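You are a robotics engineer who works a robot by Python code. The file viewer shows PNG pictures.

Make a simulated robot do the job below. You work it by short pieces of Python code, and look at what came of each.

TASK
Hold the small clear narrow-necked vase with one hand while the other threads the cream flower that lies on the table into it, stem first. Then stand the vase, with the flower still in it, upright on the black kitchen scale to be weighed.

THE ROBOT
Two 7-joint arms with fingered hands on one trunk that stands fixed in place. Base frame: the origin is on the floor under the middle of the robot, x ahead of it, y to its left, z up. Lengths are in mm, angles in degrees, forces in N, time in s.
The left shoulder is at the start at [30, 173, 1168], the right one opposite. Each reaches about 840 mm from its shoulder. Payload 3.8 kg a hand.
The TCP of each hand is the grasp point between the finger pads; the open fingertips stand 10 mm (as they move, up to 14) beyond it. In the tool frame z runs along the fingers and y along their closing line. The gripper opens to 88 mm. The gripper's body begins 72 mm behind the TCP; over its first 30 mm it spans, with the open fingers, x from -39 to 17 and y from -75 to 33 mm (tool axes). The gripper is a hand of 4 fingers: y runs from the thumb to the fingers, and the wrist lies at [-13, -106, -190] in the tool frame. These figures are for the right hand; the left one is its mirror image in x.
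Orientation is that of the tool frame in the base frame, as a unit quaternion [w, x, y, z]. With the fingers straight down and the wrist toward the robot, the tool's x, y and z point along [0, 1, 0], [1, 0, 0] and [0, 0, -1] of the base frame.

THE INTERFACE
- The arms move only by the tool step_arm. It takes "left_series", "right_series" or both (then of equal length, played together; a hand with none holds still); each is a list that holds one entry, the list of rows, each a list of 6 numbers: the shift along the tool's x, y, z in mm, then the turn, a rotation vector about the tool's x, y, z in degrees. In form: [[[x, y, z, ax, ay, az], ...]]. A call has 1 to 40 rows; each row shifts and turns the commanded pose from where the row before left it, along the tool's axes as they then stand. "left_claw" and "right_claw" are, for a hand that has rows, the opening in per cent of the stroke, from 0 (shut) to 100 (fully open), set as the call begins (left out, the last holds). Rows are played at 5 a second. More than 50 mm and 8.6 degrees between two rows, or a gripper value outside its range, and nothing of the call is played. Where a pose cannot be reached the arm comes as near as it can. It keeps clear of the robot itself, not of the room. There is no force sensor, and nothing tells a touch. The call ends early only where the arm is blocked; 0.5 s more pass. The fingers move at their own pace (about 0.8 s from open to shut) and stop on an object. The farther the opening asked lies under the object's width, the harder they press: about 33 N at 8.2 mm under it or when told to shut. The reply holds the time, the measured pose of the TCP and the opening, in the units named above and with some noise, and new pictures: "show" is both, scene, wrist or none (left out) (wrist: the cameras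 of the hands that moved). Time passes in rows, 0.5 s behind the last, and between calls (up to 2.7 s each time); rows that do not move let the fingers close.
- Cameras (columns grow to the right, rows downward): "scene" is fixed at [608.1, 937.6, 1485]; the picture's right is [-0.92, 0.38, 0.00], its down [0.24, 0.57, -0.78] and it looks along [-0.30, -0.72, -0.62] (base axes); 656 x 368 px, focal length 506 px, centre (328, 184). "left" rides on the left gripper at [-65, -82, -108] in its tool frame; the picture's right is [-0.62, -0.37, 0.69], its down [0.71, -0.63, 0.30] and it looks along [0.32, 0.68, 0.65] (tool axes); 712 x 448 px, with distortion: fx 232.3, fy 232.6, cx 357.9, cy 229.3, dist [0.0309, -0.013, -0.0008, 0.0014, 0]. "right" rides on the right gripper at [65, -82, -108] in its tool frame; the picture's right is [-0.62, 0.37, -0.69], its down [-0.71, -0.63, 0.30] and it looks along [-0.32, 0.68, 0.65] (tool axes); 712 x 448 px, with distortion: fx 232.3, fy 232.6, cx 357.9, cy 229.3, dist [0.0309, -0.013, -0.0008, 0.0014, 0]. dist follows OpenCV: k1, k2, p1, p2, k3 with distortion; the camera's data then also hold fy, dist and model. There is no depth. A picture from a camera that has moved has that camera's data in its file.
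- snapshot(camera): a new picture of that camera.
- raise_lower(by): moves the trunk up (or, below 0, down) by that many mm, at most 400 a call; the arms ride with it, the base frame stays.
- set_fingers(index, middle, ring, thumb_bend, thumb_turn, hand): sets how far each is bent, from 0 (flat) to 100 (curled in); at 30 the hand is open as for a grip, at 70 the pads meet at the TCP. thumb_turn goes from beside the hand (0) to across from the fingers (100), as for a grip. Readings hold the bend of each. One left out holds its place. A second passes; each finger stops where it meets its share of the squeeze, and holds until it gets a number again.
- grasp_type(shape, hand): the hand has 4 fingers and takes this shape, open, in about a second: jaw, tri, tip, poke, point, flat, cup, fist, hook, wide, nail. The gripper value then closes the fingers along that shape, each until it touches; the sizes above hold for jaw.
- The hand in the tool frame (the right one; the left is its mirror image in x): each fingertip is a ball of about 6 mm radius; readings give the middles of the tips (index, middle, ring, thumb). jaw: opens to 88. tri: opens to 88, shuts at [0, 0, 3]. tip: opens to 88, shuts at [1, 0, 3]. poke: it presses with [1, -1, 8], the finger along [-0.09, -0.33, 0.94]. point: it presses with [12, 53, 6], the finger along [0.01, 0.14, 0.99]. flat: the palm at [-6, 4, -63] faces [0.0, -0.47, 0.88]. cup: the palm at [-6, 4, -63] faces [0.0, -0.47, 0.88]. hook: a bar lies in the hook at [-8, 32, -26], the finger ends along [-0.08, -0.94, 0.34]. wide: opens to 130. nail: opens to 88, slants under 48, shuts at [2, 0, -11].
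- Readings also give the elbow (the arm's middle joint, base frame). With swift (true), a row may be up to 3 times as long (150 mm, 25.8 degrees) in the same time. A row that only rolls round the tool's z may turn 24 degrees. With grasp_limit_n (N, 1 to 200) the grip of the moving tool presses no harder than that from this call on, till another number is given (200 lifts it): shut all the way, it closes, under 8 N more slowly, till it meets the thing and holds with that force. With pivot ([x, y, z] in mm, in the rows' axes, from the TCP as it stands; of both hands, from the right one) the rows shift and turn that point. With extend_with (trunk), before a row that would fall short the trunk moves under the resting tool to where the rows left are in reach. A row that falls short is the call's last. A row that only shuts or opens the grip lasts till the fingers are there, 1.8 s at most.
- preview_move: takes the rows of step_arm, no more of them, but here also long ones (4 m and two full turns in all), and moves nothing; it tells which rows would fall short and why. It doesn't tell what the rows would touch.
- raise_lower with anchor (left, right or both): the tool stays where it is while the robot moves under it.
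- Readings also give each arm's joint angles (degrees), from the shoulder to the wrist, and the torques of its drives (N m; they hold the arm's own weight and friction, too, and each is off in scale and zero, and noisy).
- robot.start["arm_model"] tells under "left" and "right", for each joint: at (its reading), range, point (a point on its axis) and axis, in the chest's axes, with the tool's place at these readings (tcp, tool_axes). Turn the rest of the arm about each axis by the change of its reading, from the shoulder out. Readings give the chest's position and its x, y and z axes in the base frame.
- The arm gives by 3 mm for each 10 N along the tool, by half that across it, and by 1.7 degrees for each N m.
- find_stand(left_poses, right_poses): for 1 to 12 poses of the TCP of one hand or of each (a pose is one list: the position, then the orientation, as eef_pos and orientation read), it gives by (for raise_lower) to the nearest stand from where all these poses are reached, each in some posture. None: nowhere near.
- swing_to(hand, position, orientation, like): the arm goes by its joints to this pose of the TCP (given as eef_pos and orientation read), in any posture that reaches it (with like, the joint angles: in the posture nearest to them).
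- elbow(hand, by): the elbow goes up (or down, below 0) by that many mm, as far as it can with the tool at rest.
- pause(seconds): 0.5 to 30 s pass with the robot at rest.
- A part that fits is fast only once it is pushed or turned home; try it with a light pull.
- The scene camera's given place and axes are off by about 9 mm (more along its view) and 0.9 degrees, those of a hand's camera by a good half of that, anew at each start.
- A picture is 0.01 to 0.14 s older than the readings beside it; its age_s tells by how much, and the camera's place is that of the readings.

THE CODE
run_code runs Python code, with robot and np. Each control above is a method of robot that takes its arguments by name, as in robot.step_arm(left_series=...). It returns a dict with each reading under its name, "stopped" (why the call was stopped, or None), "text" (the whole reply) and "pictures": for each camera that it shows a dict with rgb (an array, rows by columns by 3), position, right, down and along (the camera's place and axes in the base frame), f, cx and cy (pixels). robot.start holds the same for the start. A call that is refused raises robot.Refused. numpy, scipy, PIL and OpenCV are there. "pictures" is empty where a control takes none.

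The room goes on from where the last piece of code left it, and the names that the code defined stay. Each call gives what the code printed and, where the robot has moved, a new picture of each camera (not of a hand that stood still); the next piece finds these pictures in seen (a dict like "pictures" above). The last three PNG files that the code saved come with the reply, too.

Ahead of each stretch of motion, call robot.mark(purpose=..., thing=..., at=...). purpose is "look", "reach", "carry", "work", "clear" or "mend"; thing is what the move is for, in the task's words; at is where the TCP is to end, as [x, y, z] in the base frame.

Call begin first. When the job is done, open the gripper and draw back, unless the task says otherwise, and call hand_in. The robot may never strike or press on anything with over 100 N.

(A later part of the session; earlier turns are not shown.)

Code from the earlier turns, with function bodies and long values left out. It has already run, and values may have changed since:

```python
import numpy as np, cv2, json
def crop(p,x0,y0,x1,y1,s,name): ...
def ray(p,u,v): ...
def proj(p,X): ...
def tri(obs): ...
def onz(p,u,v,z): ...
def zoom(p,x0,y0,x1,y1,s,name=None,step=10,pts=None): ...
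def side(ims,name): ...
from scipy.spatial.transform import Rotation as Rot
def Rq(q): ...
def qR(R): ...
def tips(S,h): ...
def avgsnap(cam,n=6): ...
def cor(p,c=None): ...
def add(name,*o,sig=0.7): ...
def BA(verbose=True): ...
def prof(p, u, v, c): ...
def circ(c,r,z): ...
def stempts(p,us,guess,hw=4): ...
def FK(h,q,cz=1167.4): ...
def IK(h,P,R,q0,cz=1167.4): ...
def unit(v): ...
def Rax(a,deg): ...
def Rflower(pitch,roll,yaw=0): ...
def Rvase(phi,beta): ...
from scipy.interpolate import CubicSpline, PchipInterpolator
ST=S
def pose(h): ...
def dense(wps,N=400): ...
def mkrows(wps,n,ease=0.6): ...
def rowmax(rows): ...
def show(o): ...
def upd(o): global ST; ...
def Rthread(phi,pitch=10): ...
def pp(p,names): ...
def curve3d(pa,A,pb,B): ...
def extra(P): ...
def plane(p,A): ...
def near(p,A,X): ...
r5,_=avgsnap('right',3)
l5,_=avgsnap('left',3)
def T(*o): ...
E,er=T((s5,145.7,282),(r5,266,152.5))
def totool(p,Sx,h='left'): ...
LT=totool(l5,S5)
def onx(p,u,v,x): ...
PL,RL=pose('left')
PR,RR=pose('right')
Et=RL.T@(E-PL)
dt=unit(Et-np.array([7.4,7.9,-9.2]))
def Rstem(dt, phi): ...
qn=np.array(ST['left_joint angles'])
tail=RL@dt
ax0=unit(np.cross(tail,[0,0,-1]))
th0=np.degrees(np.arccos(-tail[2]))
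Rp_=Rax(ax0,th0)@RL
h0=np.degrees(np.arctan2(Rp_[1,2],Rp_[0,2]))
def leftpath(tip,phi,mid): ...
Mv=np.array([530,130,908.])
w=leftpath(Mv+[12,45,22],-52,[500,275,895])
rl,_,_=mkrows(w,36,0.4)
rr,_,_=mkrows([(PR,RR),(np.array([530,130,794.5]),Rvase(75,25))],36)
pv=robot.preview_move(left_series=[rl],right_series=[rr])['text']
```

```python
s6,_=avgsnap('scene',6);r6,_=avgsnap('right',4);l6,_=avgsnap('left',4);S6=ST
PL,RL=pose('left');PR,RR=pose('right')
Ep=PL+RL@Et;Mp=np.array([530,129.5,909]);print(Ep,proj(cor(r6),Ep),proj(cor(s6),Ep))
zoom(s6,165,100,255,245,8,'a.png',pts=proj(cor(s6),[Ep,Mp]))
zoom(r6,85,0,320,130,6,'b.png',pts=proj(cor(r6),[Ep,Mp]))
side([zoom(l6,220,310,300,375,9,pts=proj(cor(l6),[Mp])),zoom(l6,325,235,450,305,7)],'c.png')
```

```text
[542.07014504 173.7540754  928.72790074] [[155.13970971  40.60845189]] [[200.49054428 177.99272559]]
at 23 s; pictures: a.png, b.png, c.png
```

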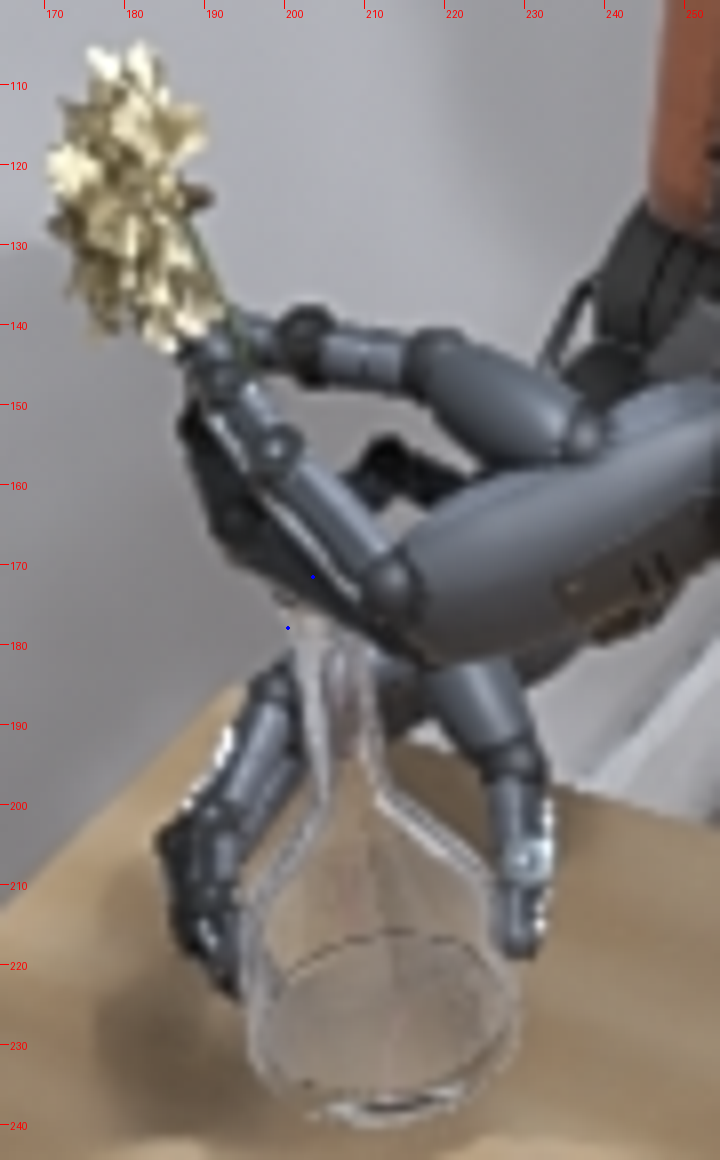

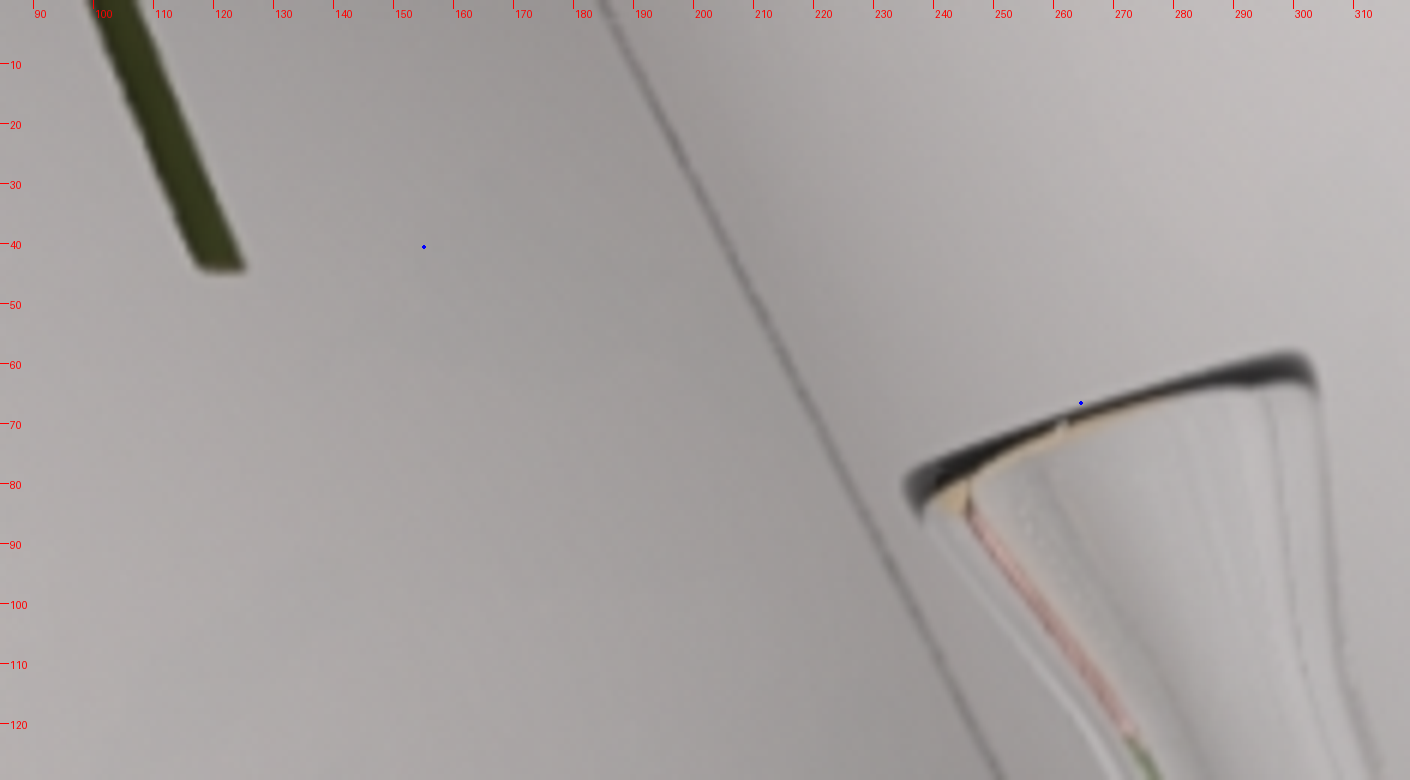

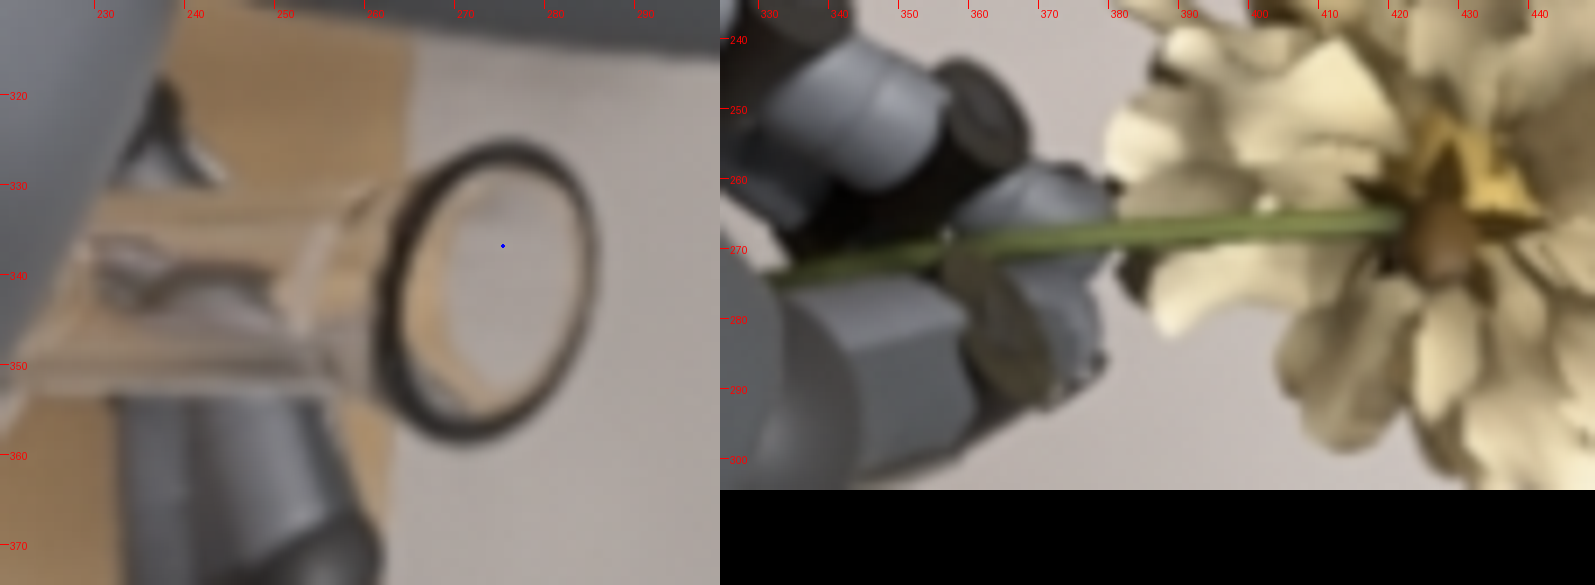

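```python
M,er=T((r6,269,69.5),(l6,273.7,342));print('mouth',M,er,proj(cor(s6),M), RR.T@(M-PR))
C6,er=T((s6,188.5,124),(l6,427,268));print('calyx',C6,er,(RL.T@(C6-PL)).round(1))
o_,d_=ray(cor(r6),121.3,44.3);print(o_,d_)
LT6=totool(l6,S6)
print('old end in left picture',proj(LT,Et))
for t in range(95,150,5):
    X=o_+t*d_;print(t,X.round(1),'tool',(RL.T@(X-PL)).round(1),'left px',proj(cor(l6),X).round(1),'scene px',proj(cor(s6),X).round(1),'len',np.linalg.norm(X-C6).round(1))
im=s6['rgb'];p=dict(s6);p['rgb']=np.clip((im-60)*2.0,0,255)
zoom(p,190,160,225,200,24,'a.png',step=5)
def linefit(p,us,guess,hw=4):
    im=p['rgb'].astype(float);g=np.clip(im[...,1]-im[...,2]-8,0,None)*(im[...,1]>im[...,0]-3);out=[]
    for u in us:
        v0=int(round(np.interp(u,*guess)));vs=np.arange(v0-hw,v0+hw+1);w=g[vs,u];out.append((u,round(float((w*vs).sum()/max(w.sum(),1e-6)),1)))
    return out
print(linefit(l5,range(336,420,8),([333,370,420],[274,269.5,266])));print(linefit(l6,range(336,420,8),([333,370,420],[274,269.5,266])))
```

```text
mouth [527.3 127.2 907.7] [0.0, 0.0] [[204.89156029 171.20254862]] [101.61564566  -1.51089963 -49.71516608]
calyx [ 544.9  161.5 1036.7] [0.1, 0.1] [-29.  -19.2  14.9]
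[435.80063415  85.55575941 902.65668198] [0.70303579 0.68424965 0.19376039]
old end in left picture [[276.98262486 284.06683366]]
95 [502.6 150.6 921.1] tool [ 83.6  -1.1 -33. ] left px [[247.7 351. ]] scene px [[219.6 169.6]] len 123.6
100 [506.1 154.  922. ] tool [ 80.2   2.7 -33.2] left px [[249.5 342.4]] scene px [[218.1 170.6]] len 121.3
105 [509.6 157.4 923. ] tool [ 76.9   6.4 -33.5] left px [[251.3 333.9]] scene px [[216.6 171.6]] len 119.1
110 [513.1 160.8 924. ] tool [ 73.5  10.1 -33.7] left px [[253.  325.6]] scene px [[215.  172.6]] len 117.1
115 [516.6 164.2 924.9] tool [ 70.2  13.8 -33.9] left px [[254.8 317.4]] scene px [[213.5 173.7]] len 115.3
120 [520.2 167.7 925.9] tool [ 66.8  17.5 -34.2] left px [[256.4 309.4]] scene px [[211.9 174.7]] len 113.7
125 [523.7 171.1 926.9] tool [ 63.5  21.2 -34.4] left px [[258.1 301.5]] scene px [[210.4 175.8]] len 112.3
130 [527.2 174.5 927.8] tool [ 60.1  24.9 -34.7] left px [[259.7 293.8]] scene px [[208.8 176.8]] len 111.0
135 [530.7 177.9 928.8] tool [ 56.8  28.6 -34.9] left px [[261.2 286.2]] scene px [[207.2 177.9]] len 110.0
140 [534.2 181.4 929.8] tool [ 53.4  32.3 -35.1] left px [[262.8 278.7]] scene px [[205.6 179. ]] len 109.3
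145 [537.7 184.8 930.8] tool [ 50.1  36.  -35.4] left px [[264.3 271.4]] scene px [[204. 180.]] len 108.7
[(336, 0.0), (344, 0.0), (352, 0.0), (360, 0.0), (368, 269.7), (376, 268.5), (384, 267.6), (392, 267.5), (400, 266.6), (408, 266.0), (416, 266.0)]
[(336, 273.5), (344, 272.3), (352, 270.8), (360, 269.3), (368, 269.1), (376, 268.4), (384, 267.8), (392, 267.4), (400, 266.5), (408, 266.5), (416, 266.4)]
at 23 s; pictures: a.png
```

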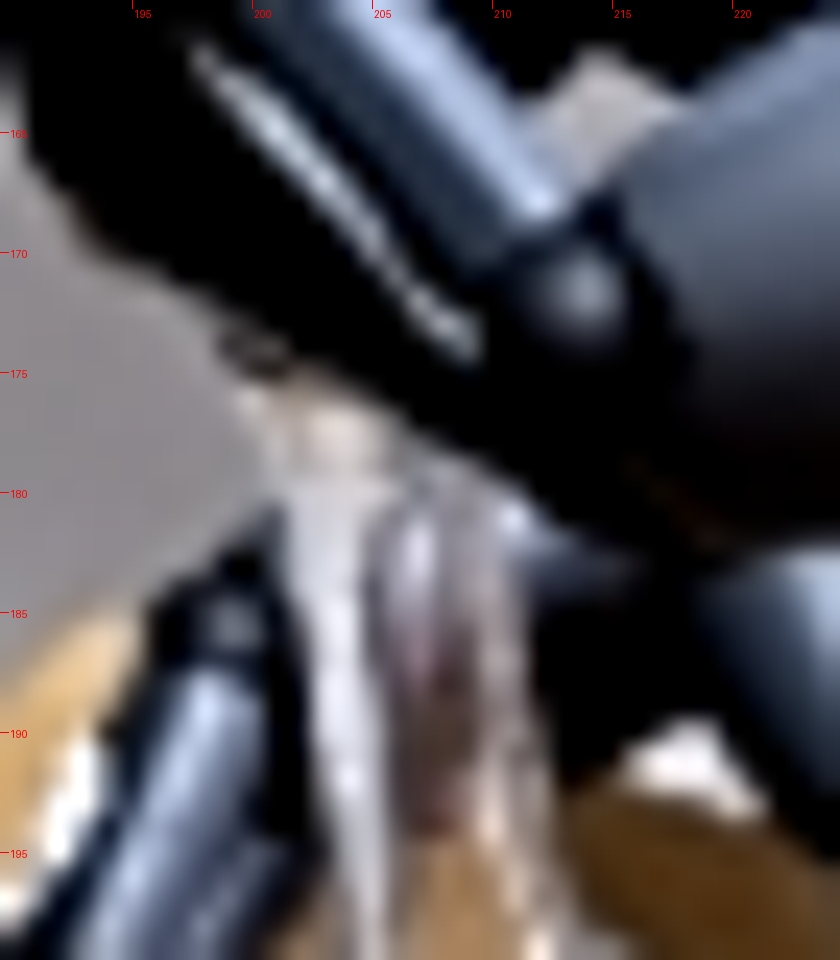

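```python
E6=o_+134.5*d_;Et=RL.T@(E6-PL)
# direction of the stem's lower part: right camera's plane crossed with left camera's plane
n1,_=plane(r6,[(103,0),(121.3,44.3)]);n2,_=plane(l6,[(336,273.5),(261,287)])
db=unit(np.cross(n1,n2));db*=-np.sign(db[2]);print('dir base',db.round(3),'tool',(RL.T@db).round(3),'chord',unit(E6-(PL+RL@[-6.7,-1,-4])).round(3))
# vase axis
n3,_=plane(r6,[(269,69.5),(325,203)]);n4,_=plane(l6,[(273.7,342),(228,341.8)]);va=unit(np.cross(n3,n4));va*=np.sign(va[2]);print('vase axis',va.round(3))
def width(p,v,u0,u1):
    g=p['rgb'][v,u0:u1].mean(1);bg=np.r_[g[:2],g[-2:]].mean();w=np.clip((bg-g)/(bg-np.sort(g)[:3].mean()),0,1);w[w<.05]=0
    return w.sum(),(w*np.arange(u0,u1)).sum()/w.sum()
print([np.round(width(r6,v,90,135),2).tolist() for v in (2,12,22,32,40)])
dch=unit(E6-(PL+RL@[-6.7,-1,-4]));dm=unit(db+dch)
axc=np.cross(dm,[0,0,-1]);ang=np.degrees(np.arcsin(np.linalg.norm(axc)));print(ang)
R1=Rax(axc,ang*0.85)@RL
T1=M+[0,0,9]-R1@Et
rl,Ps,Rs=mkrows([(PL,RL),(T1,R1)],9)
print((Ps+Rs.apply(Et)).round(0))
pv=robot.preview_move(left_series=[rl])['text'];print(pv)
```

```text
dir base [-0.191  0.12  -0.974] tool [ 0.803  0.372 -0.466] chord [-0.153  0.063 -0.986]
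vase axis [-0.03  -0.006  1.   ]
[[7.89, 103.94], [8.08, 108.01], [7.83, 112.22], [8.06, 116.24], [8.12, 119.6]]
11.242140363690398
[[530. 178. 929.]
 [530. 174. 928.]
 [530. 170. 927.]
 [529. 163. 925.]
 [529. 156. 923.]
 [529. 149. 922.]
 [528. 141. 920.]
 [528. 135. 918.]
 [527. 130. 917.]
 [527. 127. 917.]]
every row is in reach
left fingertips at the last pose, as now bent (base frame): [[535.0, 125.0, 996.0], [534.0, 117.0, 984.0], [496.0, 146.0, 953.0], [528.0, 119.0, 992.0]]
at 23 s; pictures: scene
```

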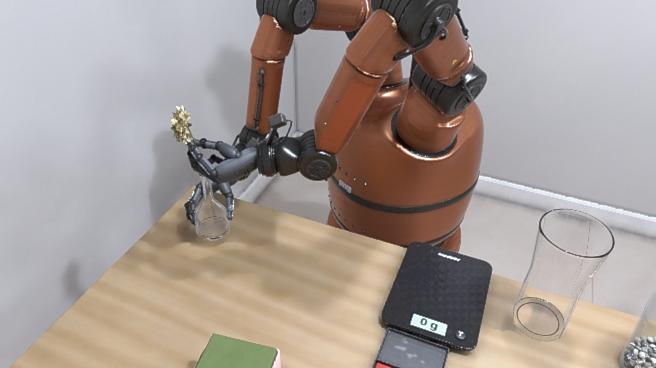

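```python
robot.mark(purpose='carry',thing='cream flower: stem end over the mouth of the vase',at=T1.round(0).tolist())
upd(robot.step_arm(left_series=[rl]))
s7,_=avgsnap('scene',4);r7,_=avgsnap('right',4);l7,_=avgsnap('left',4);S7=ST
PL,RL=pose('left');PR,RR=pose('right');Ep=PL+RL@Et;print(Ep,proj(cor(r7),[Ep,M]))
zoom(s7,165,100,255,245,7,'a.png',pts=proj(cor(s7),[Ep,M]))
zoom(r7,130,0,340,130,6,'b.png',pts=proj(cor(r7),[Ep,M]))
zoom(l7,215,200,500,350,5,'c.png',step=20,pts=proj(cor(l7),[Ep,M]))
```

```text
t 25.3 stopped None chest [0.9, 0.2, 1037.2]
left [529.4, 123.4, 989.8] [0.649, 0.131, 0.528, -0.532] open 0.0 bend [71.0, 71.0, 99.0, 71.0, 100.0] 
  q [15.1, 42.2, 2.8, 130.6, 145.9, 81.1, -72.3] elbow [265.7, 309.5, 1221.4] 
  tips [[-6.8, 2.1, 2.8], [7.3, 3.1, 2.8], [21.2, -4.5, -51.4], [0.8, -4.7, 1.5]] 
  tau [-4.77, -13.75, 1.78, -2.13, -0.16, 0.71, -0.03]
right [529.9, 128.9, 794.8] [-0.325, 0.67, 0.513, 0.428] open 56.4 bend [44.0, 43.0, 44.0, 46.0, 99.0] 
  q [-35.2, 74.0, -23.0, 107.8, -10.7, -62.2, 80.3] elbow [299.0, -30.2, 1151.0] 
  tips [[5.0, 34.5, 4.0], [-10.2, 36.3, 3.9], [-24.1, 35.1, -0.2], [0.3, -36.6, 2.2]] 
  tau [-5.53, -13.21, -0.33, -2.22, 0.06, -1.04, 0.01]
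[526.70139943 128.67360708 917.43739212] [[249.67689377  35.16322617]
 [269.62719818  70.2892823 ]]
at 25 s; pictures: scene, left, a.png, b.png, c.png
```

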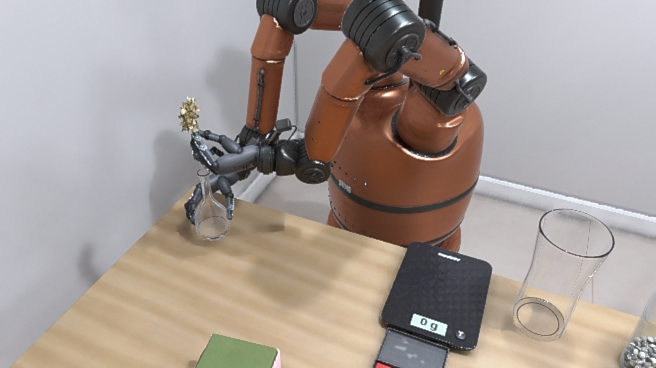

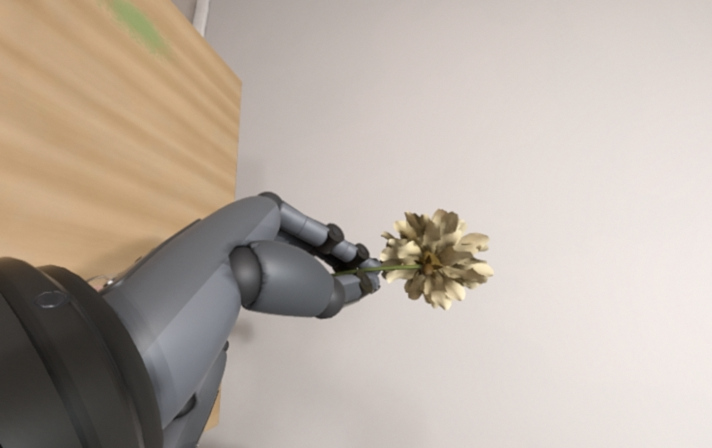

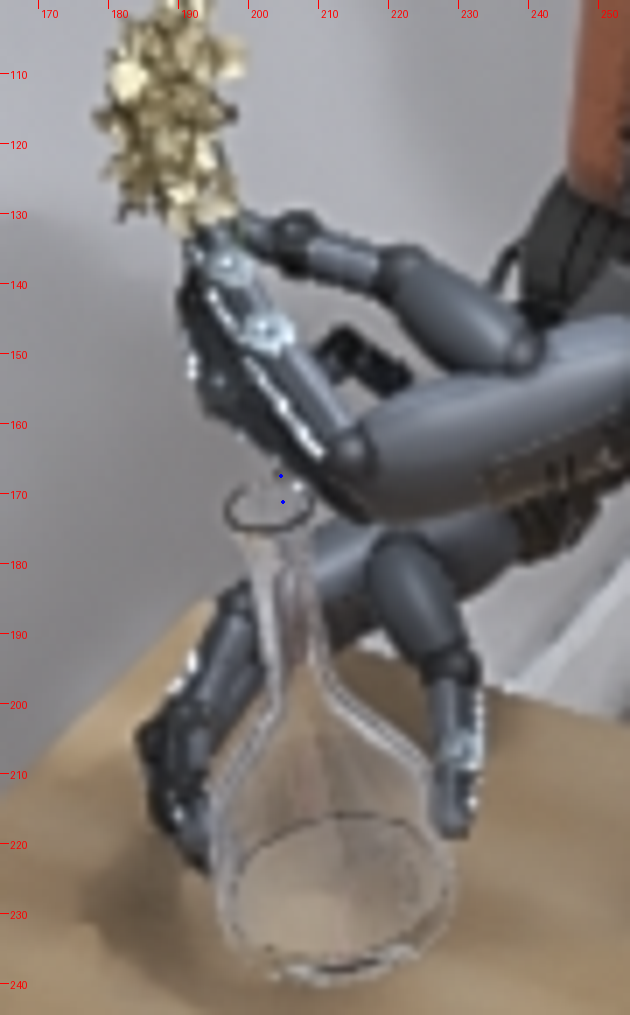

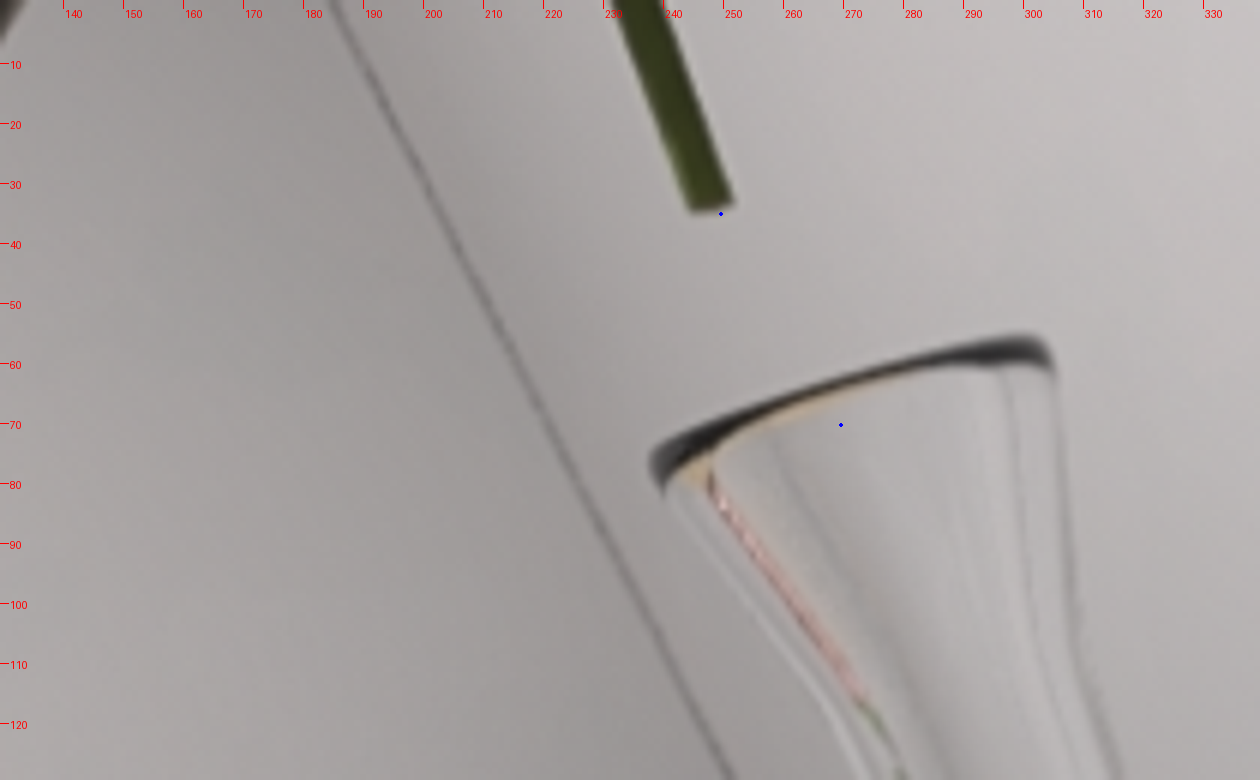

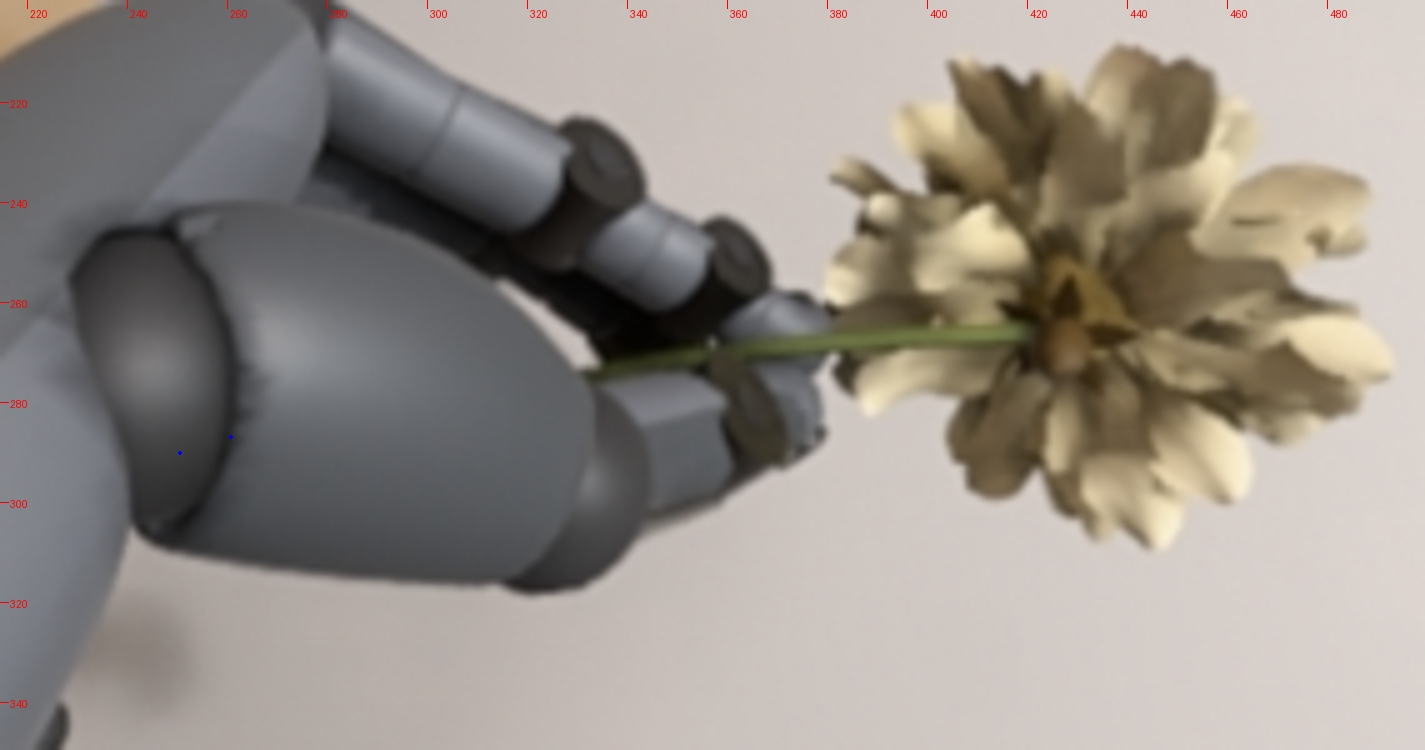

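```python
M7,er=T((r7,271,66.3),(s7,203,172));print('mouth',M7,er)
print('tip via scene',T((r7,248,34),(s7,204.3,167.3)))
a6=totool(r6,S6);a7=totool(r7,S7);X,er=tri([(a6,121.3,44.3),(a7,248,34)]);print('tip via parallax',X,er,PL+RL@X)
print([np.round(width(r7,v,220,262),2).tolist() for v in (2,12,22,30)])
p=dict(s7);p['rgb']=np.clip((s7['rgb']-50)*2.0,0,255)
zoom(p,190,155,220,190,26,'a.png',step=5)
side([zoom(q,290,225,420,375,4,step=20) for q in (r5,r6,r7)],'b.png')
```

```text
mouth [531.3 128.4 908.4] [0.6, 0.6]
tip via scene (array([527.3, 129.2, 918.1]), [0.2, 0.2])
tip via parallax [ 56.2  29.  -34.9] [0.1, 0.1] [527.44595099 129.50038993 917.85267944]
[[8.45, 236.03], [8.09, 239.73], [8.29, 242.75], [8.05, 245.85]]
at 25 s; pictures: a.png, b.png
```

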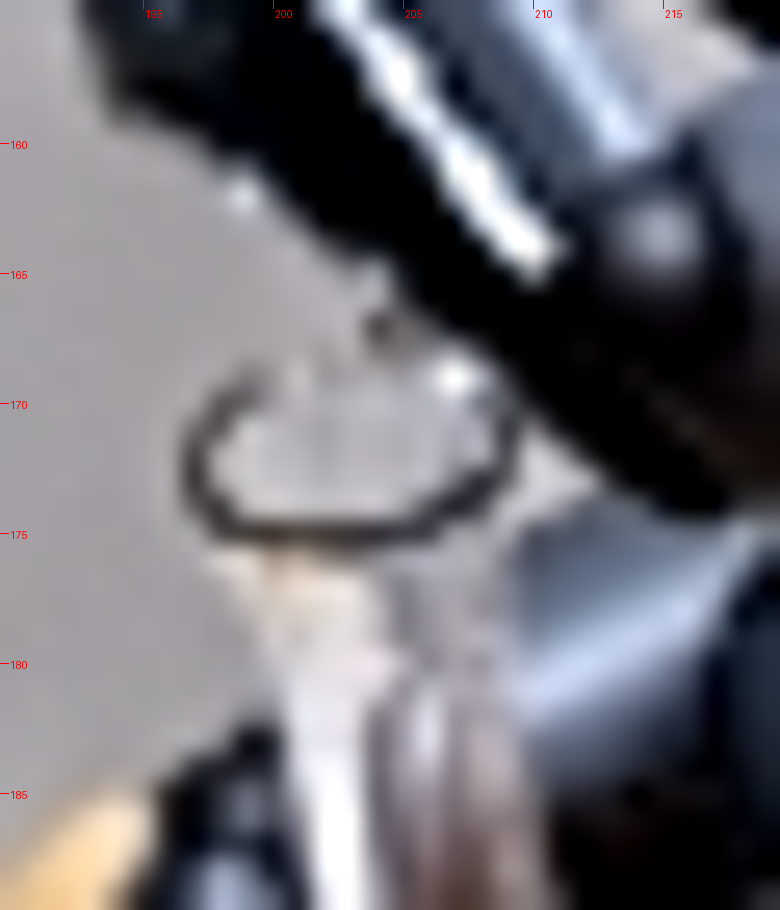

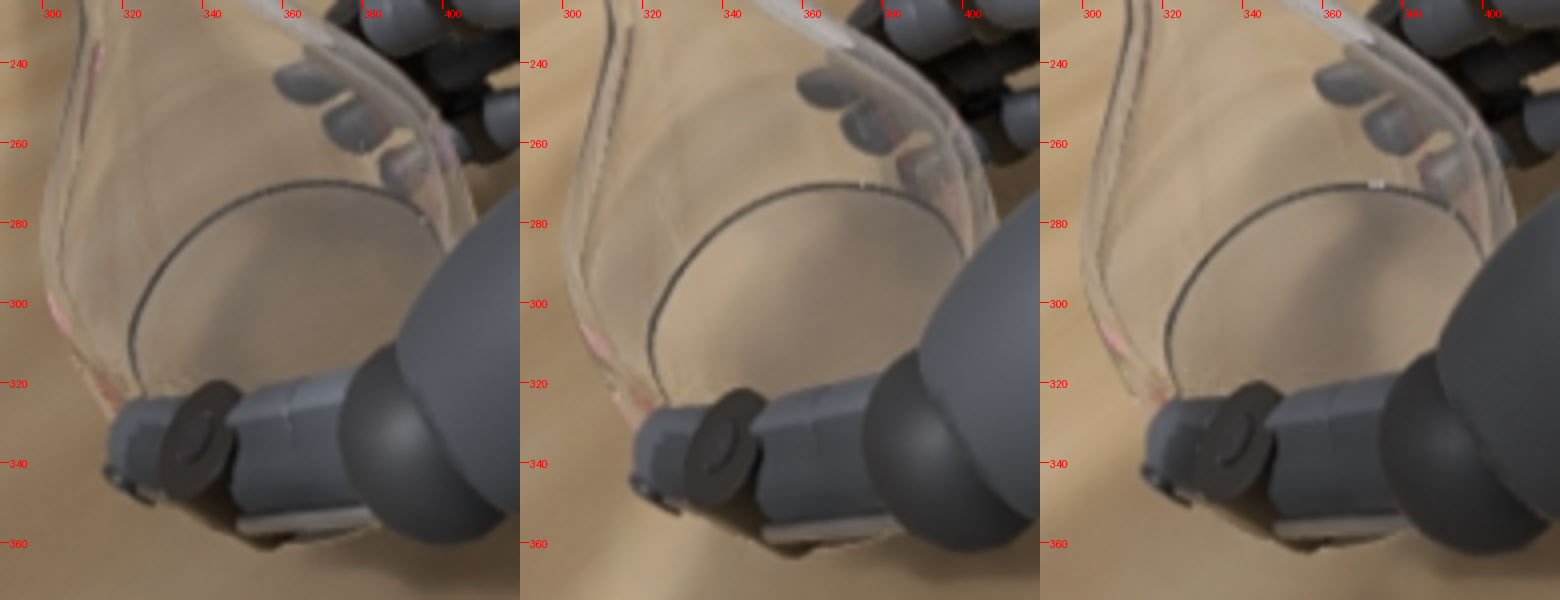

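```python
Et=np.array([56.3,28.8,-34.9])
T2=PL+[2.8,-1.0,-32]
rl,Ps,Rs=mkrows([(PL,RL),(PL+[2.5,-0.9,-8],RL),(T2,RL)],9)
robot.mark(purpose='work',thing='thread the cream flower into the vase, stem first',at=T2.round(0).tolist())
upd(robot.step_arm(left_series=[rl]))
s8,_=avgsnap('scene',4);r8,_=avgsnap('right',4);l8,_=avgsnap('left',4);S8=ST
PL,RL=pose('left');PR,RR=pose('right');Ep=PL+RL@Et;print(Ep)
zoom(s8,165,100,255,245,7,'a.png',pts=proj(cor(s8),[Ep,M7]))
zoom(r8,100,0,380,230,5,'b.png',step=20,pts=proj(cor(r8),[Ep,M7]))
```

```text
t 27.6 stopped None chest [0.9, 0.1, 1037.1]
left [535.3, 121.2, 957.6] [0.649, 0.131, 0.528, -0.532] open 0.0 bend [71.0, 71.0, 99.0, 71.0, 100.0] 
  q [15.9, 48.2, 2.0, 127.6, 144.6, 83.9, -73.6] elbow [284.4, 304.3, 1190.2] 
  tips [[-6.8, 2.1, 2.8], [7.3, 3.1, 2.8], [21.2, -4.5, -51.4], [0.8, -4.7, 1.5]] 
  tau [-4.87, -13.35, 1.24, -0.72, 0.01, 0.48, -0.13]
right [529.8, 128.7, 794.1] [-0.326, 0.67, 0.512, 0.427] open 58.4 bend [44.0, 43.0, 44.0, 45.0, 99.0] 
  q [-35.2, 74.1, -22.9, 107.8, -10.8, -62.2, 80.3] elbow [299.0, -30.2, 1151.0] 
  tips [[5.0, 34.5, 4.0], [-10.2, 36.3, 3.9], [-22.9, 35.1, 0.0], [1.2, -35.8, 2.8]] 
  tau [-6.2, -14.06, 0.07, -2.95, -0.01, -1.57, 0.06]
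[533.16786226 127.16523291 885.64855815]
at 28 s; pictures: scene, left, a.png, b.png
```

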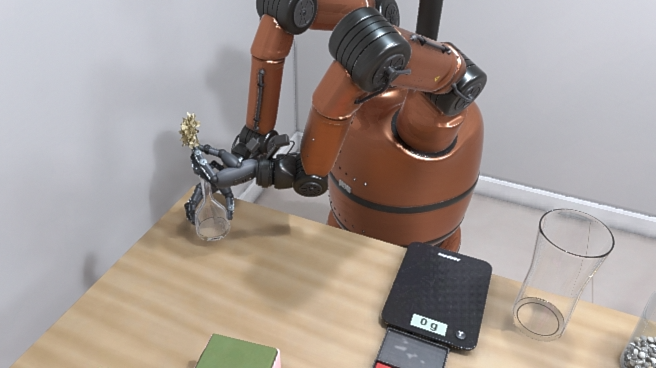

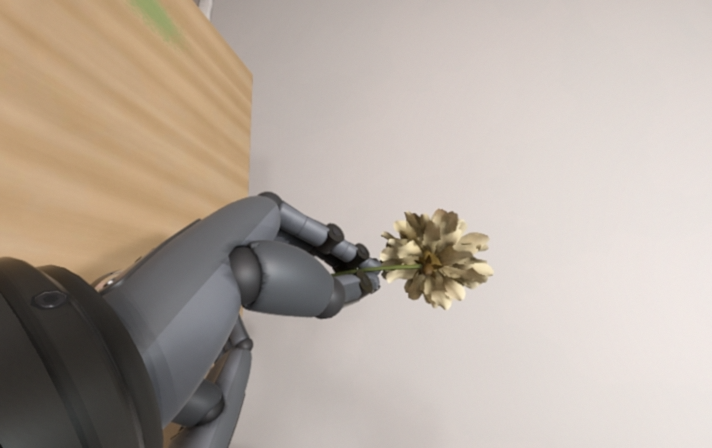

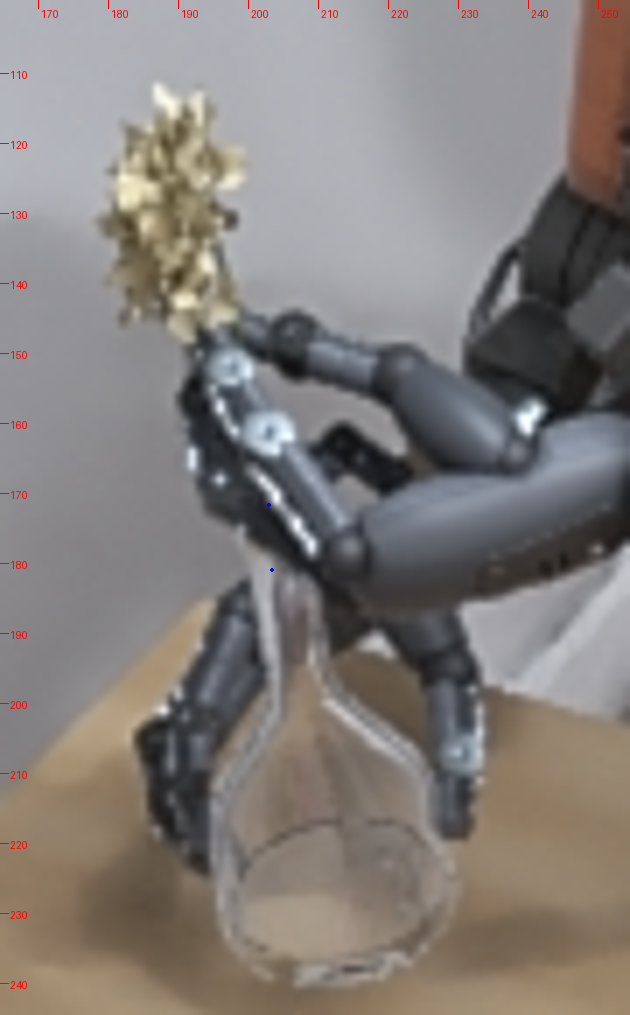

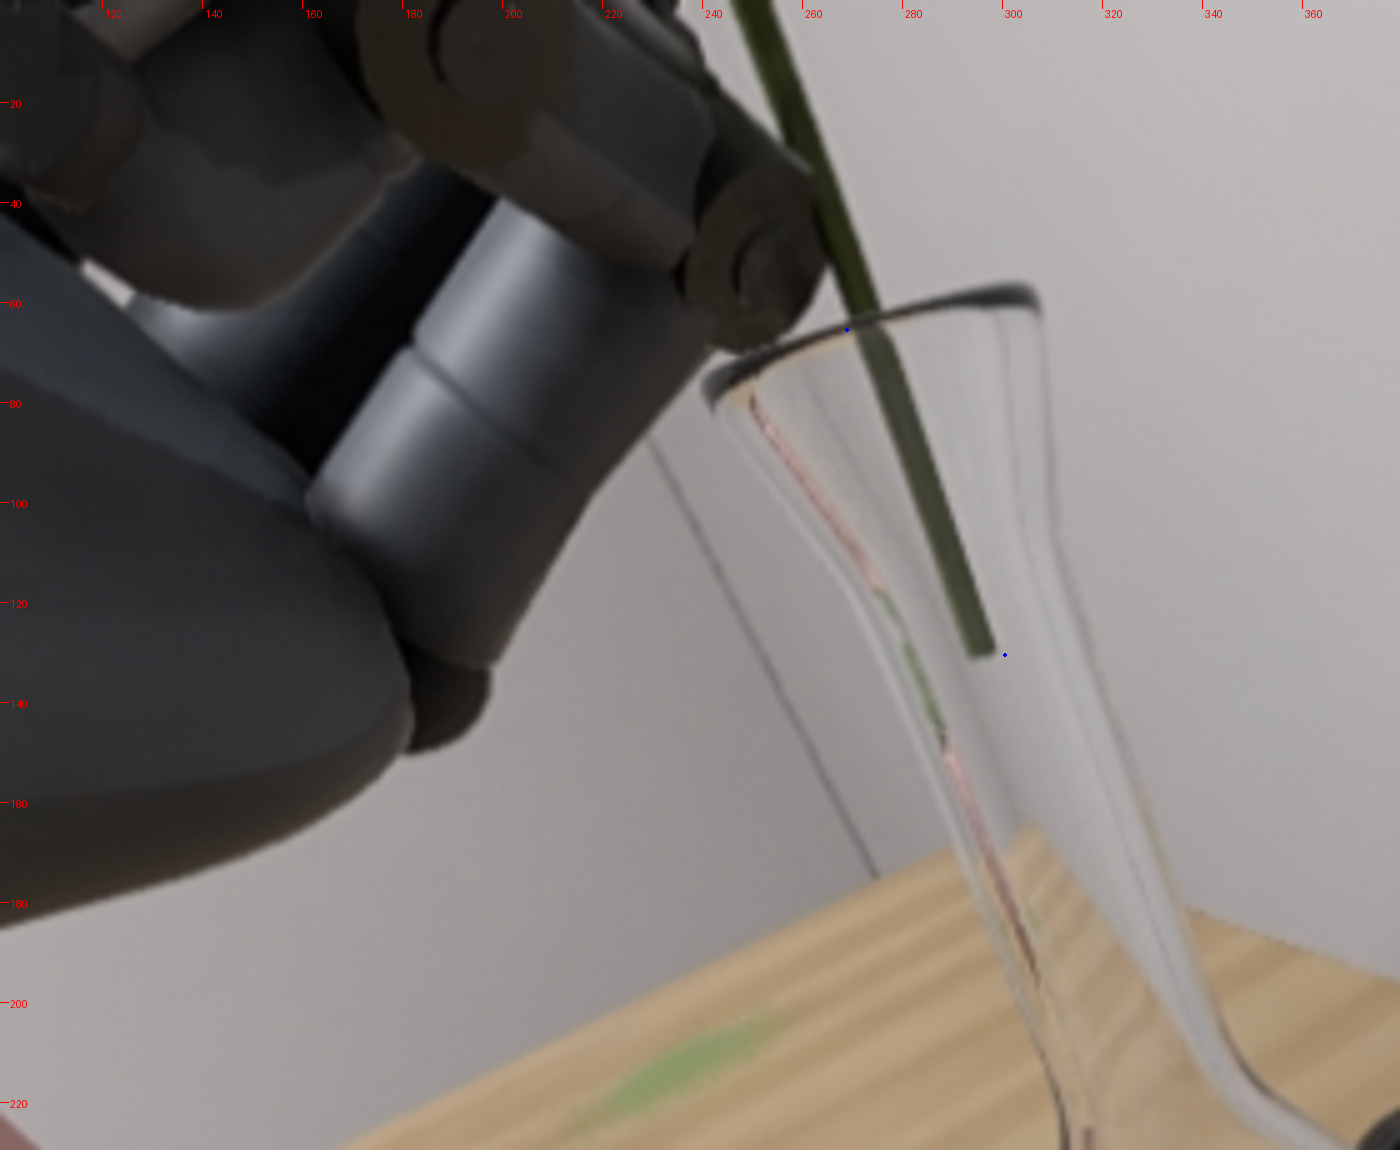

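```python
up=(RL.T@[-0.5,0.3,3.0]).tolist()
robot.mark(purpose='work',thing='let the cream flower slide down into the vase',at=(PL+[0,0,3]).round(0).tolist())
upd(robot.step_arm(left_series=[[up+[0,0,0]]+[[0,0,0,0,0,0]]*3],left_claw=7))
s9,_=avgsnap('scene',3);r9,_=avgsnap('right',3);l9,_=avgsnap('left',3);S9=ST
zoom(s9,165,100,255,245,7,'a.png')
zoom(r9,100,0,440,330,3,'b.png',step=20)
```

```text
t 28.7 stopped None chest [1.0, 0.1, 1037.1]
left [534.0, 120.3, 960.0] [0.649, 0.131, 0.528, -0.532] open 8.3 bend [68.0, 68.0, 95.0, 66.0, 100.0] 
  q [15.9, 47.7, 2.0, 128.1, 144.7, 83.9, -73.5] elbow [286.0, 305.5, 1192.8] 
  tips [[-8.1, 9.1, 3.8], [7.7, 8.7, 2.9], [20.7, -6.2, -46.9], [0.5, -10.0, 1.9]] 
  tau [-5.07, -13.86, 1.64, -1.54, -0.2, 0.86, -0.11]
right [529.9, 128.9, 794.8] [-0.326, 0.669, 0.512, 0.428] open 58.1 bend [44.0, 43.0, 45.0, 45.0, 99.0] 
  q [-35.2, 74.0, -22.9, 107.8, -10.7, -62.2, 80.3] elbow [299.0, -30.2, 1151.0] 
  tips [[5.0, 34.5, 4.0], [-9.4, 35.8, 3.0], [-23.3, 34.7, 0.0], [1.2, -35.8, 2.8]] 
  tau [-5.52, -12.96, -0.11, -2.18, 0.07, -1.08, -0.01]
at 29 s; pictures: scene, left, a.png, b.png
```

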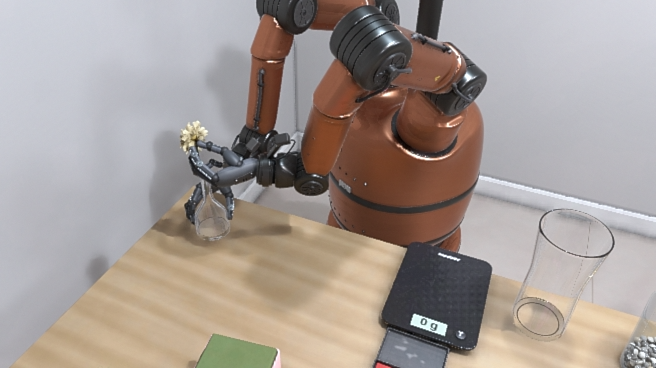

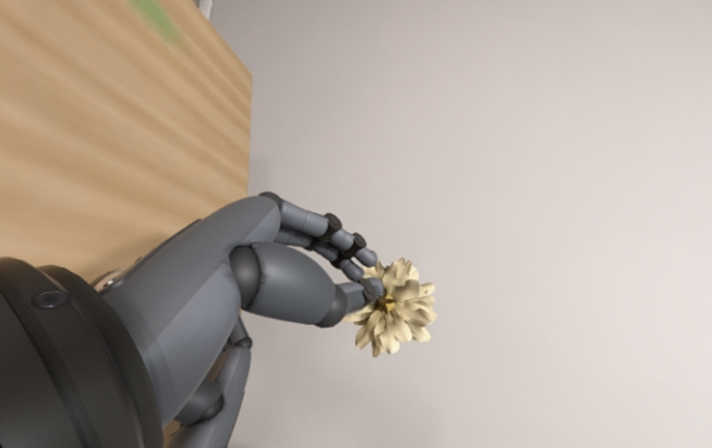

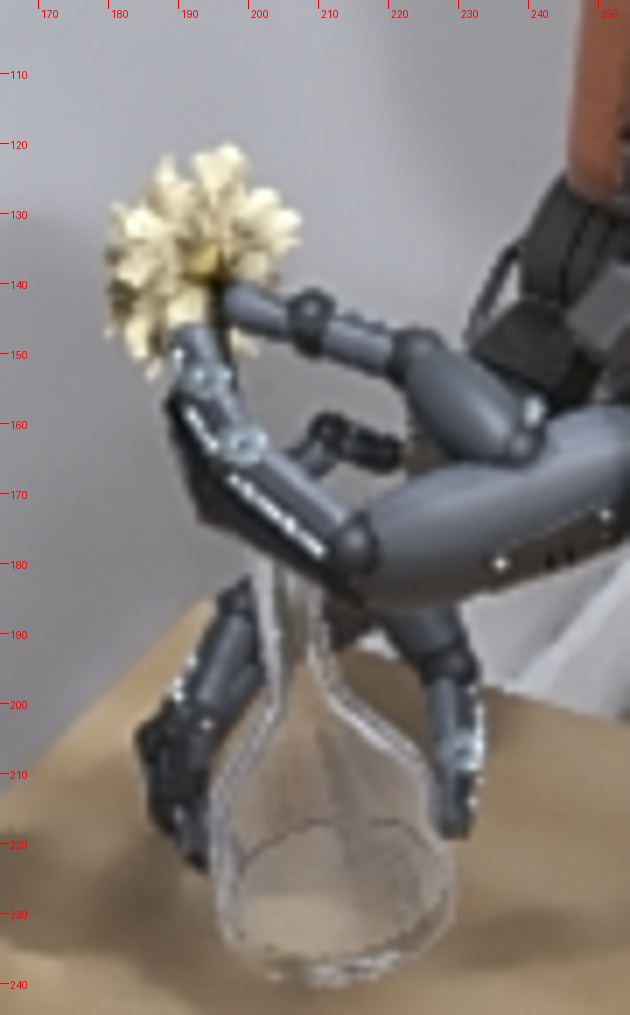

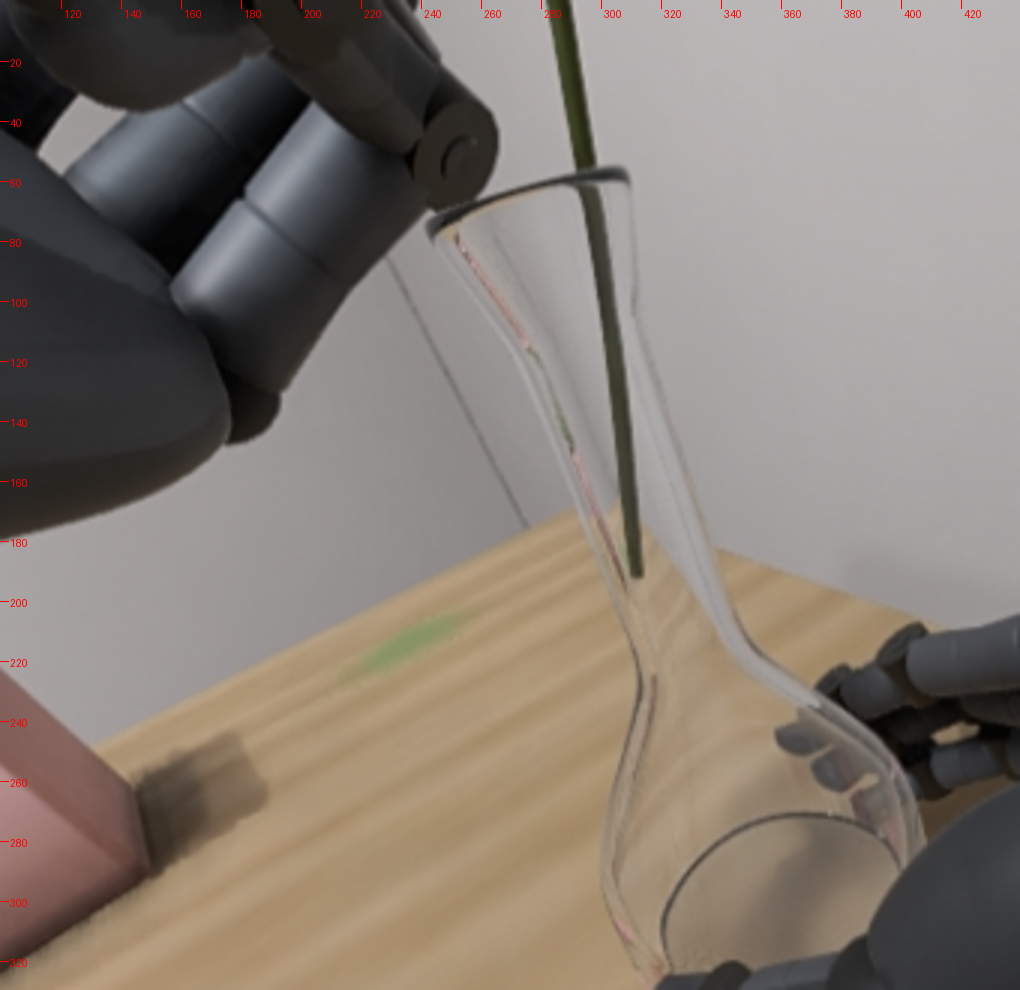

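```python
s9,_=avgsnap('scene',4);r9,_=avgsnap('right',3);l9,_=avgsnap('left',3)
zoom(s9,170,110,240,210,10,'a.png')
zoom(r9,200,0,400,260,4,'b.png',step=20)
zoom(l9,310,220,450,365,7,'c.png')
```

```text
at 29 s; pictures: a.png, b.png, c.png
```

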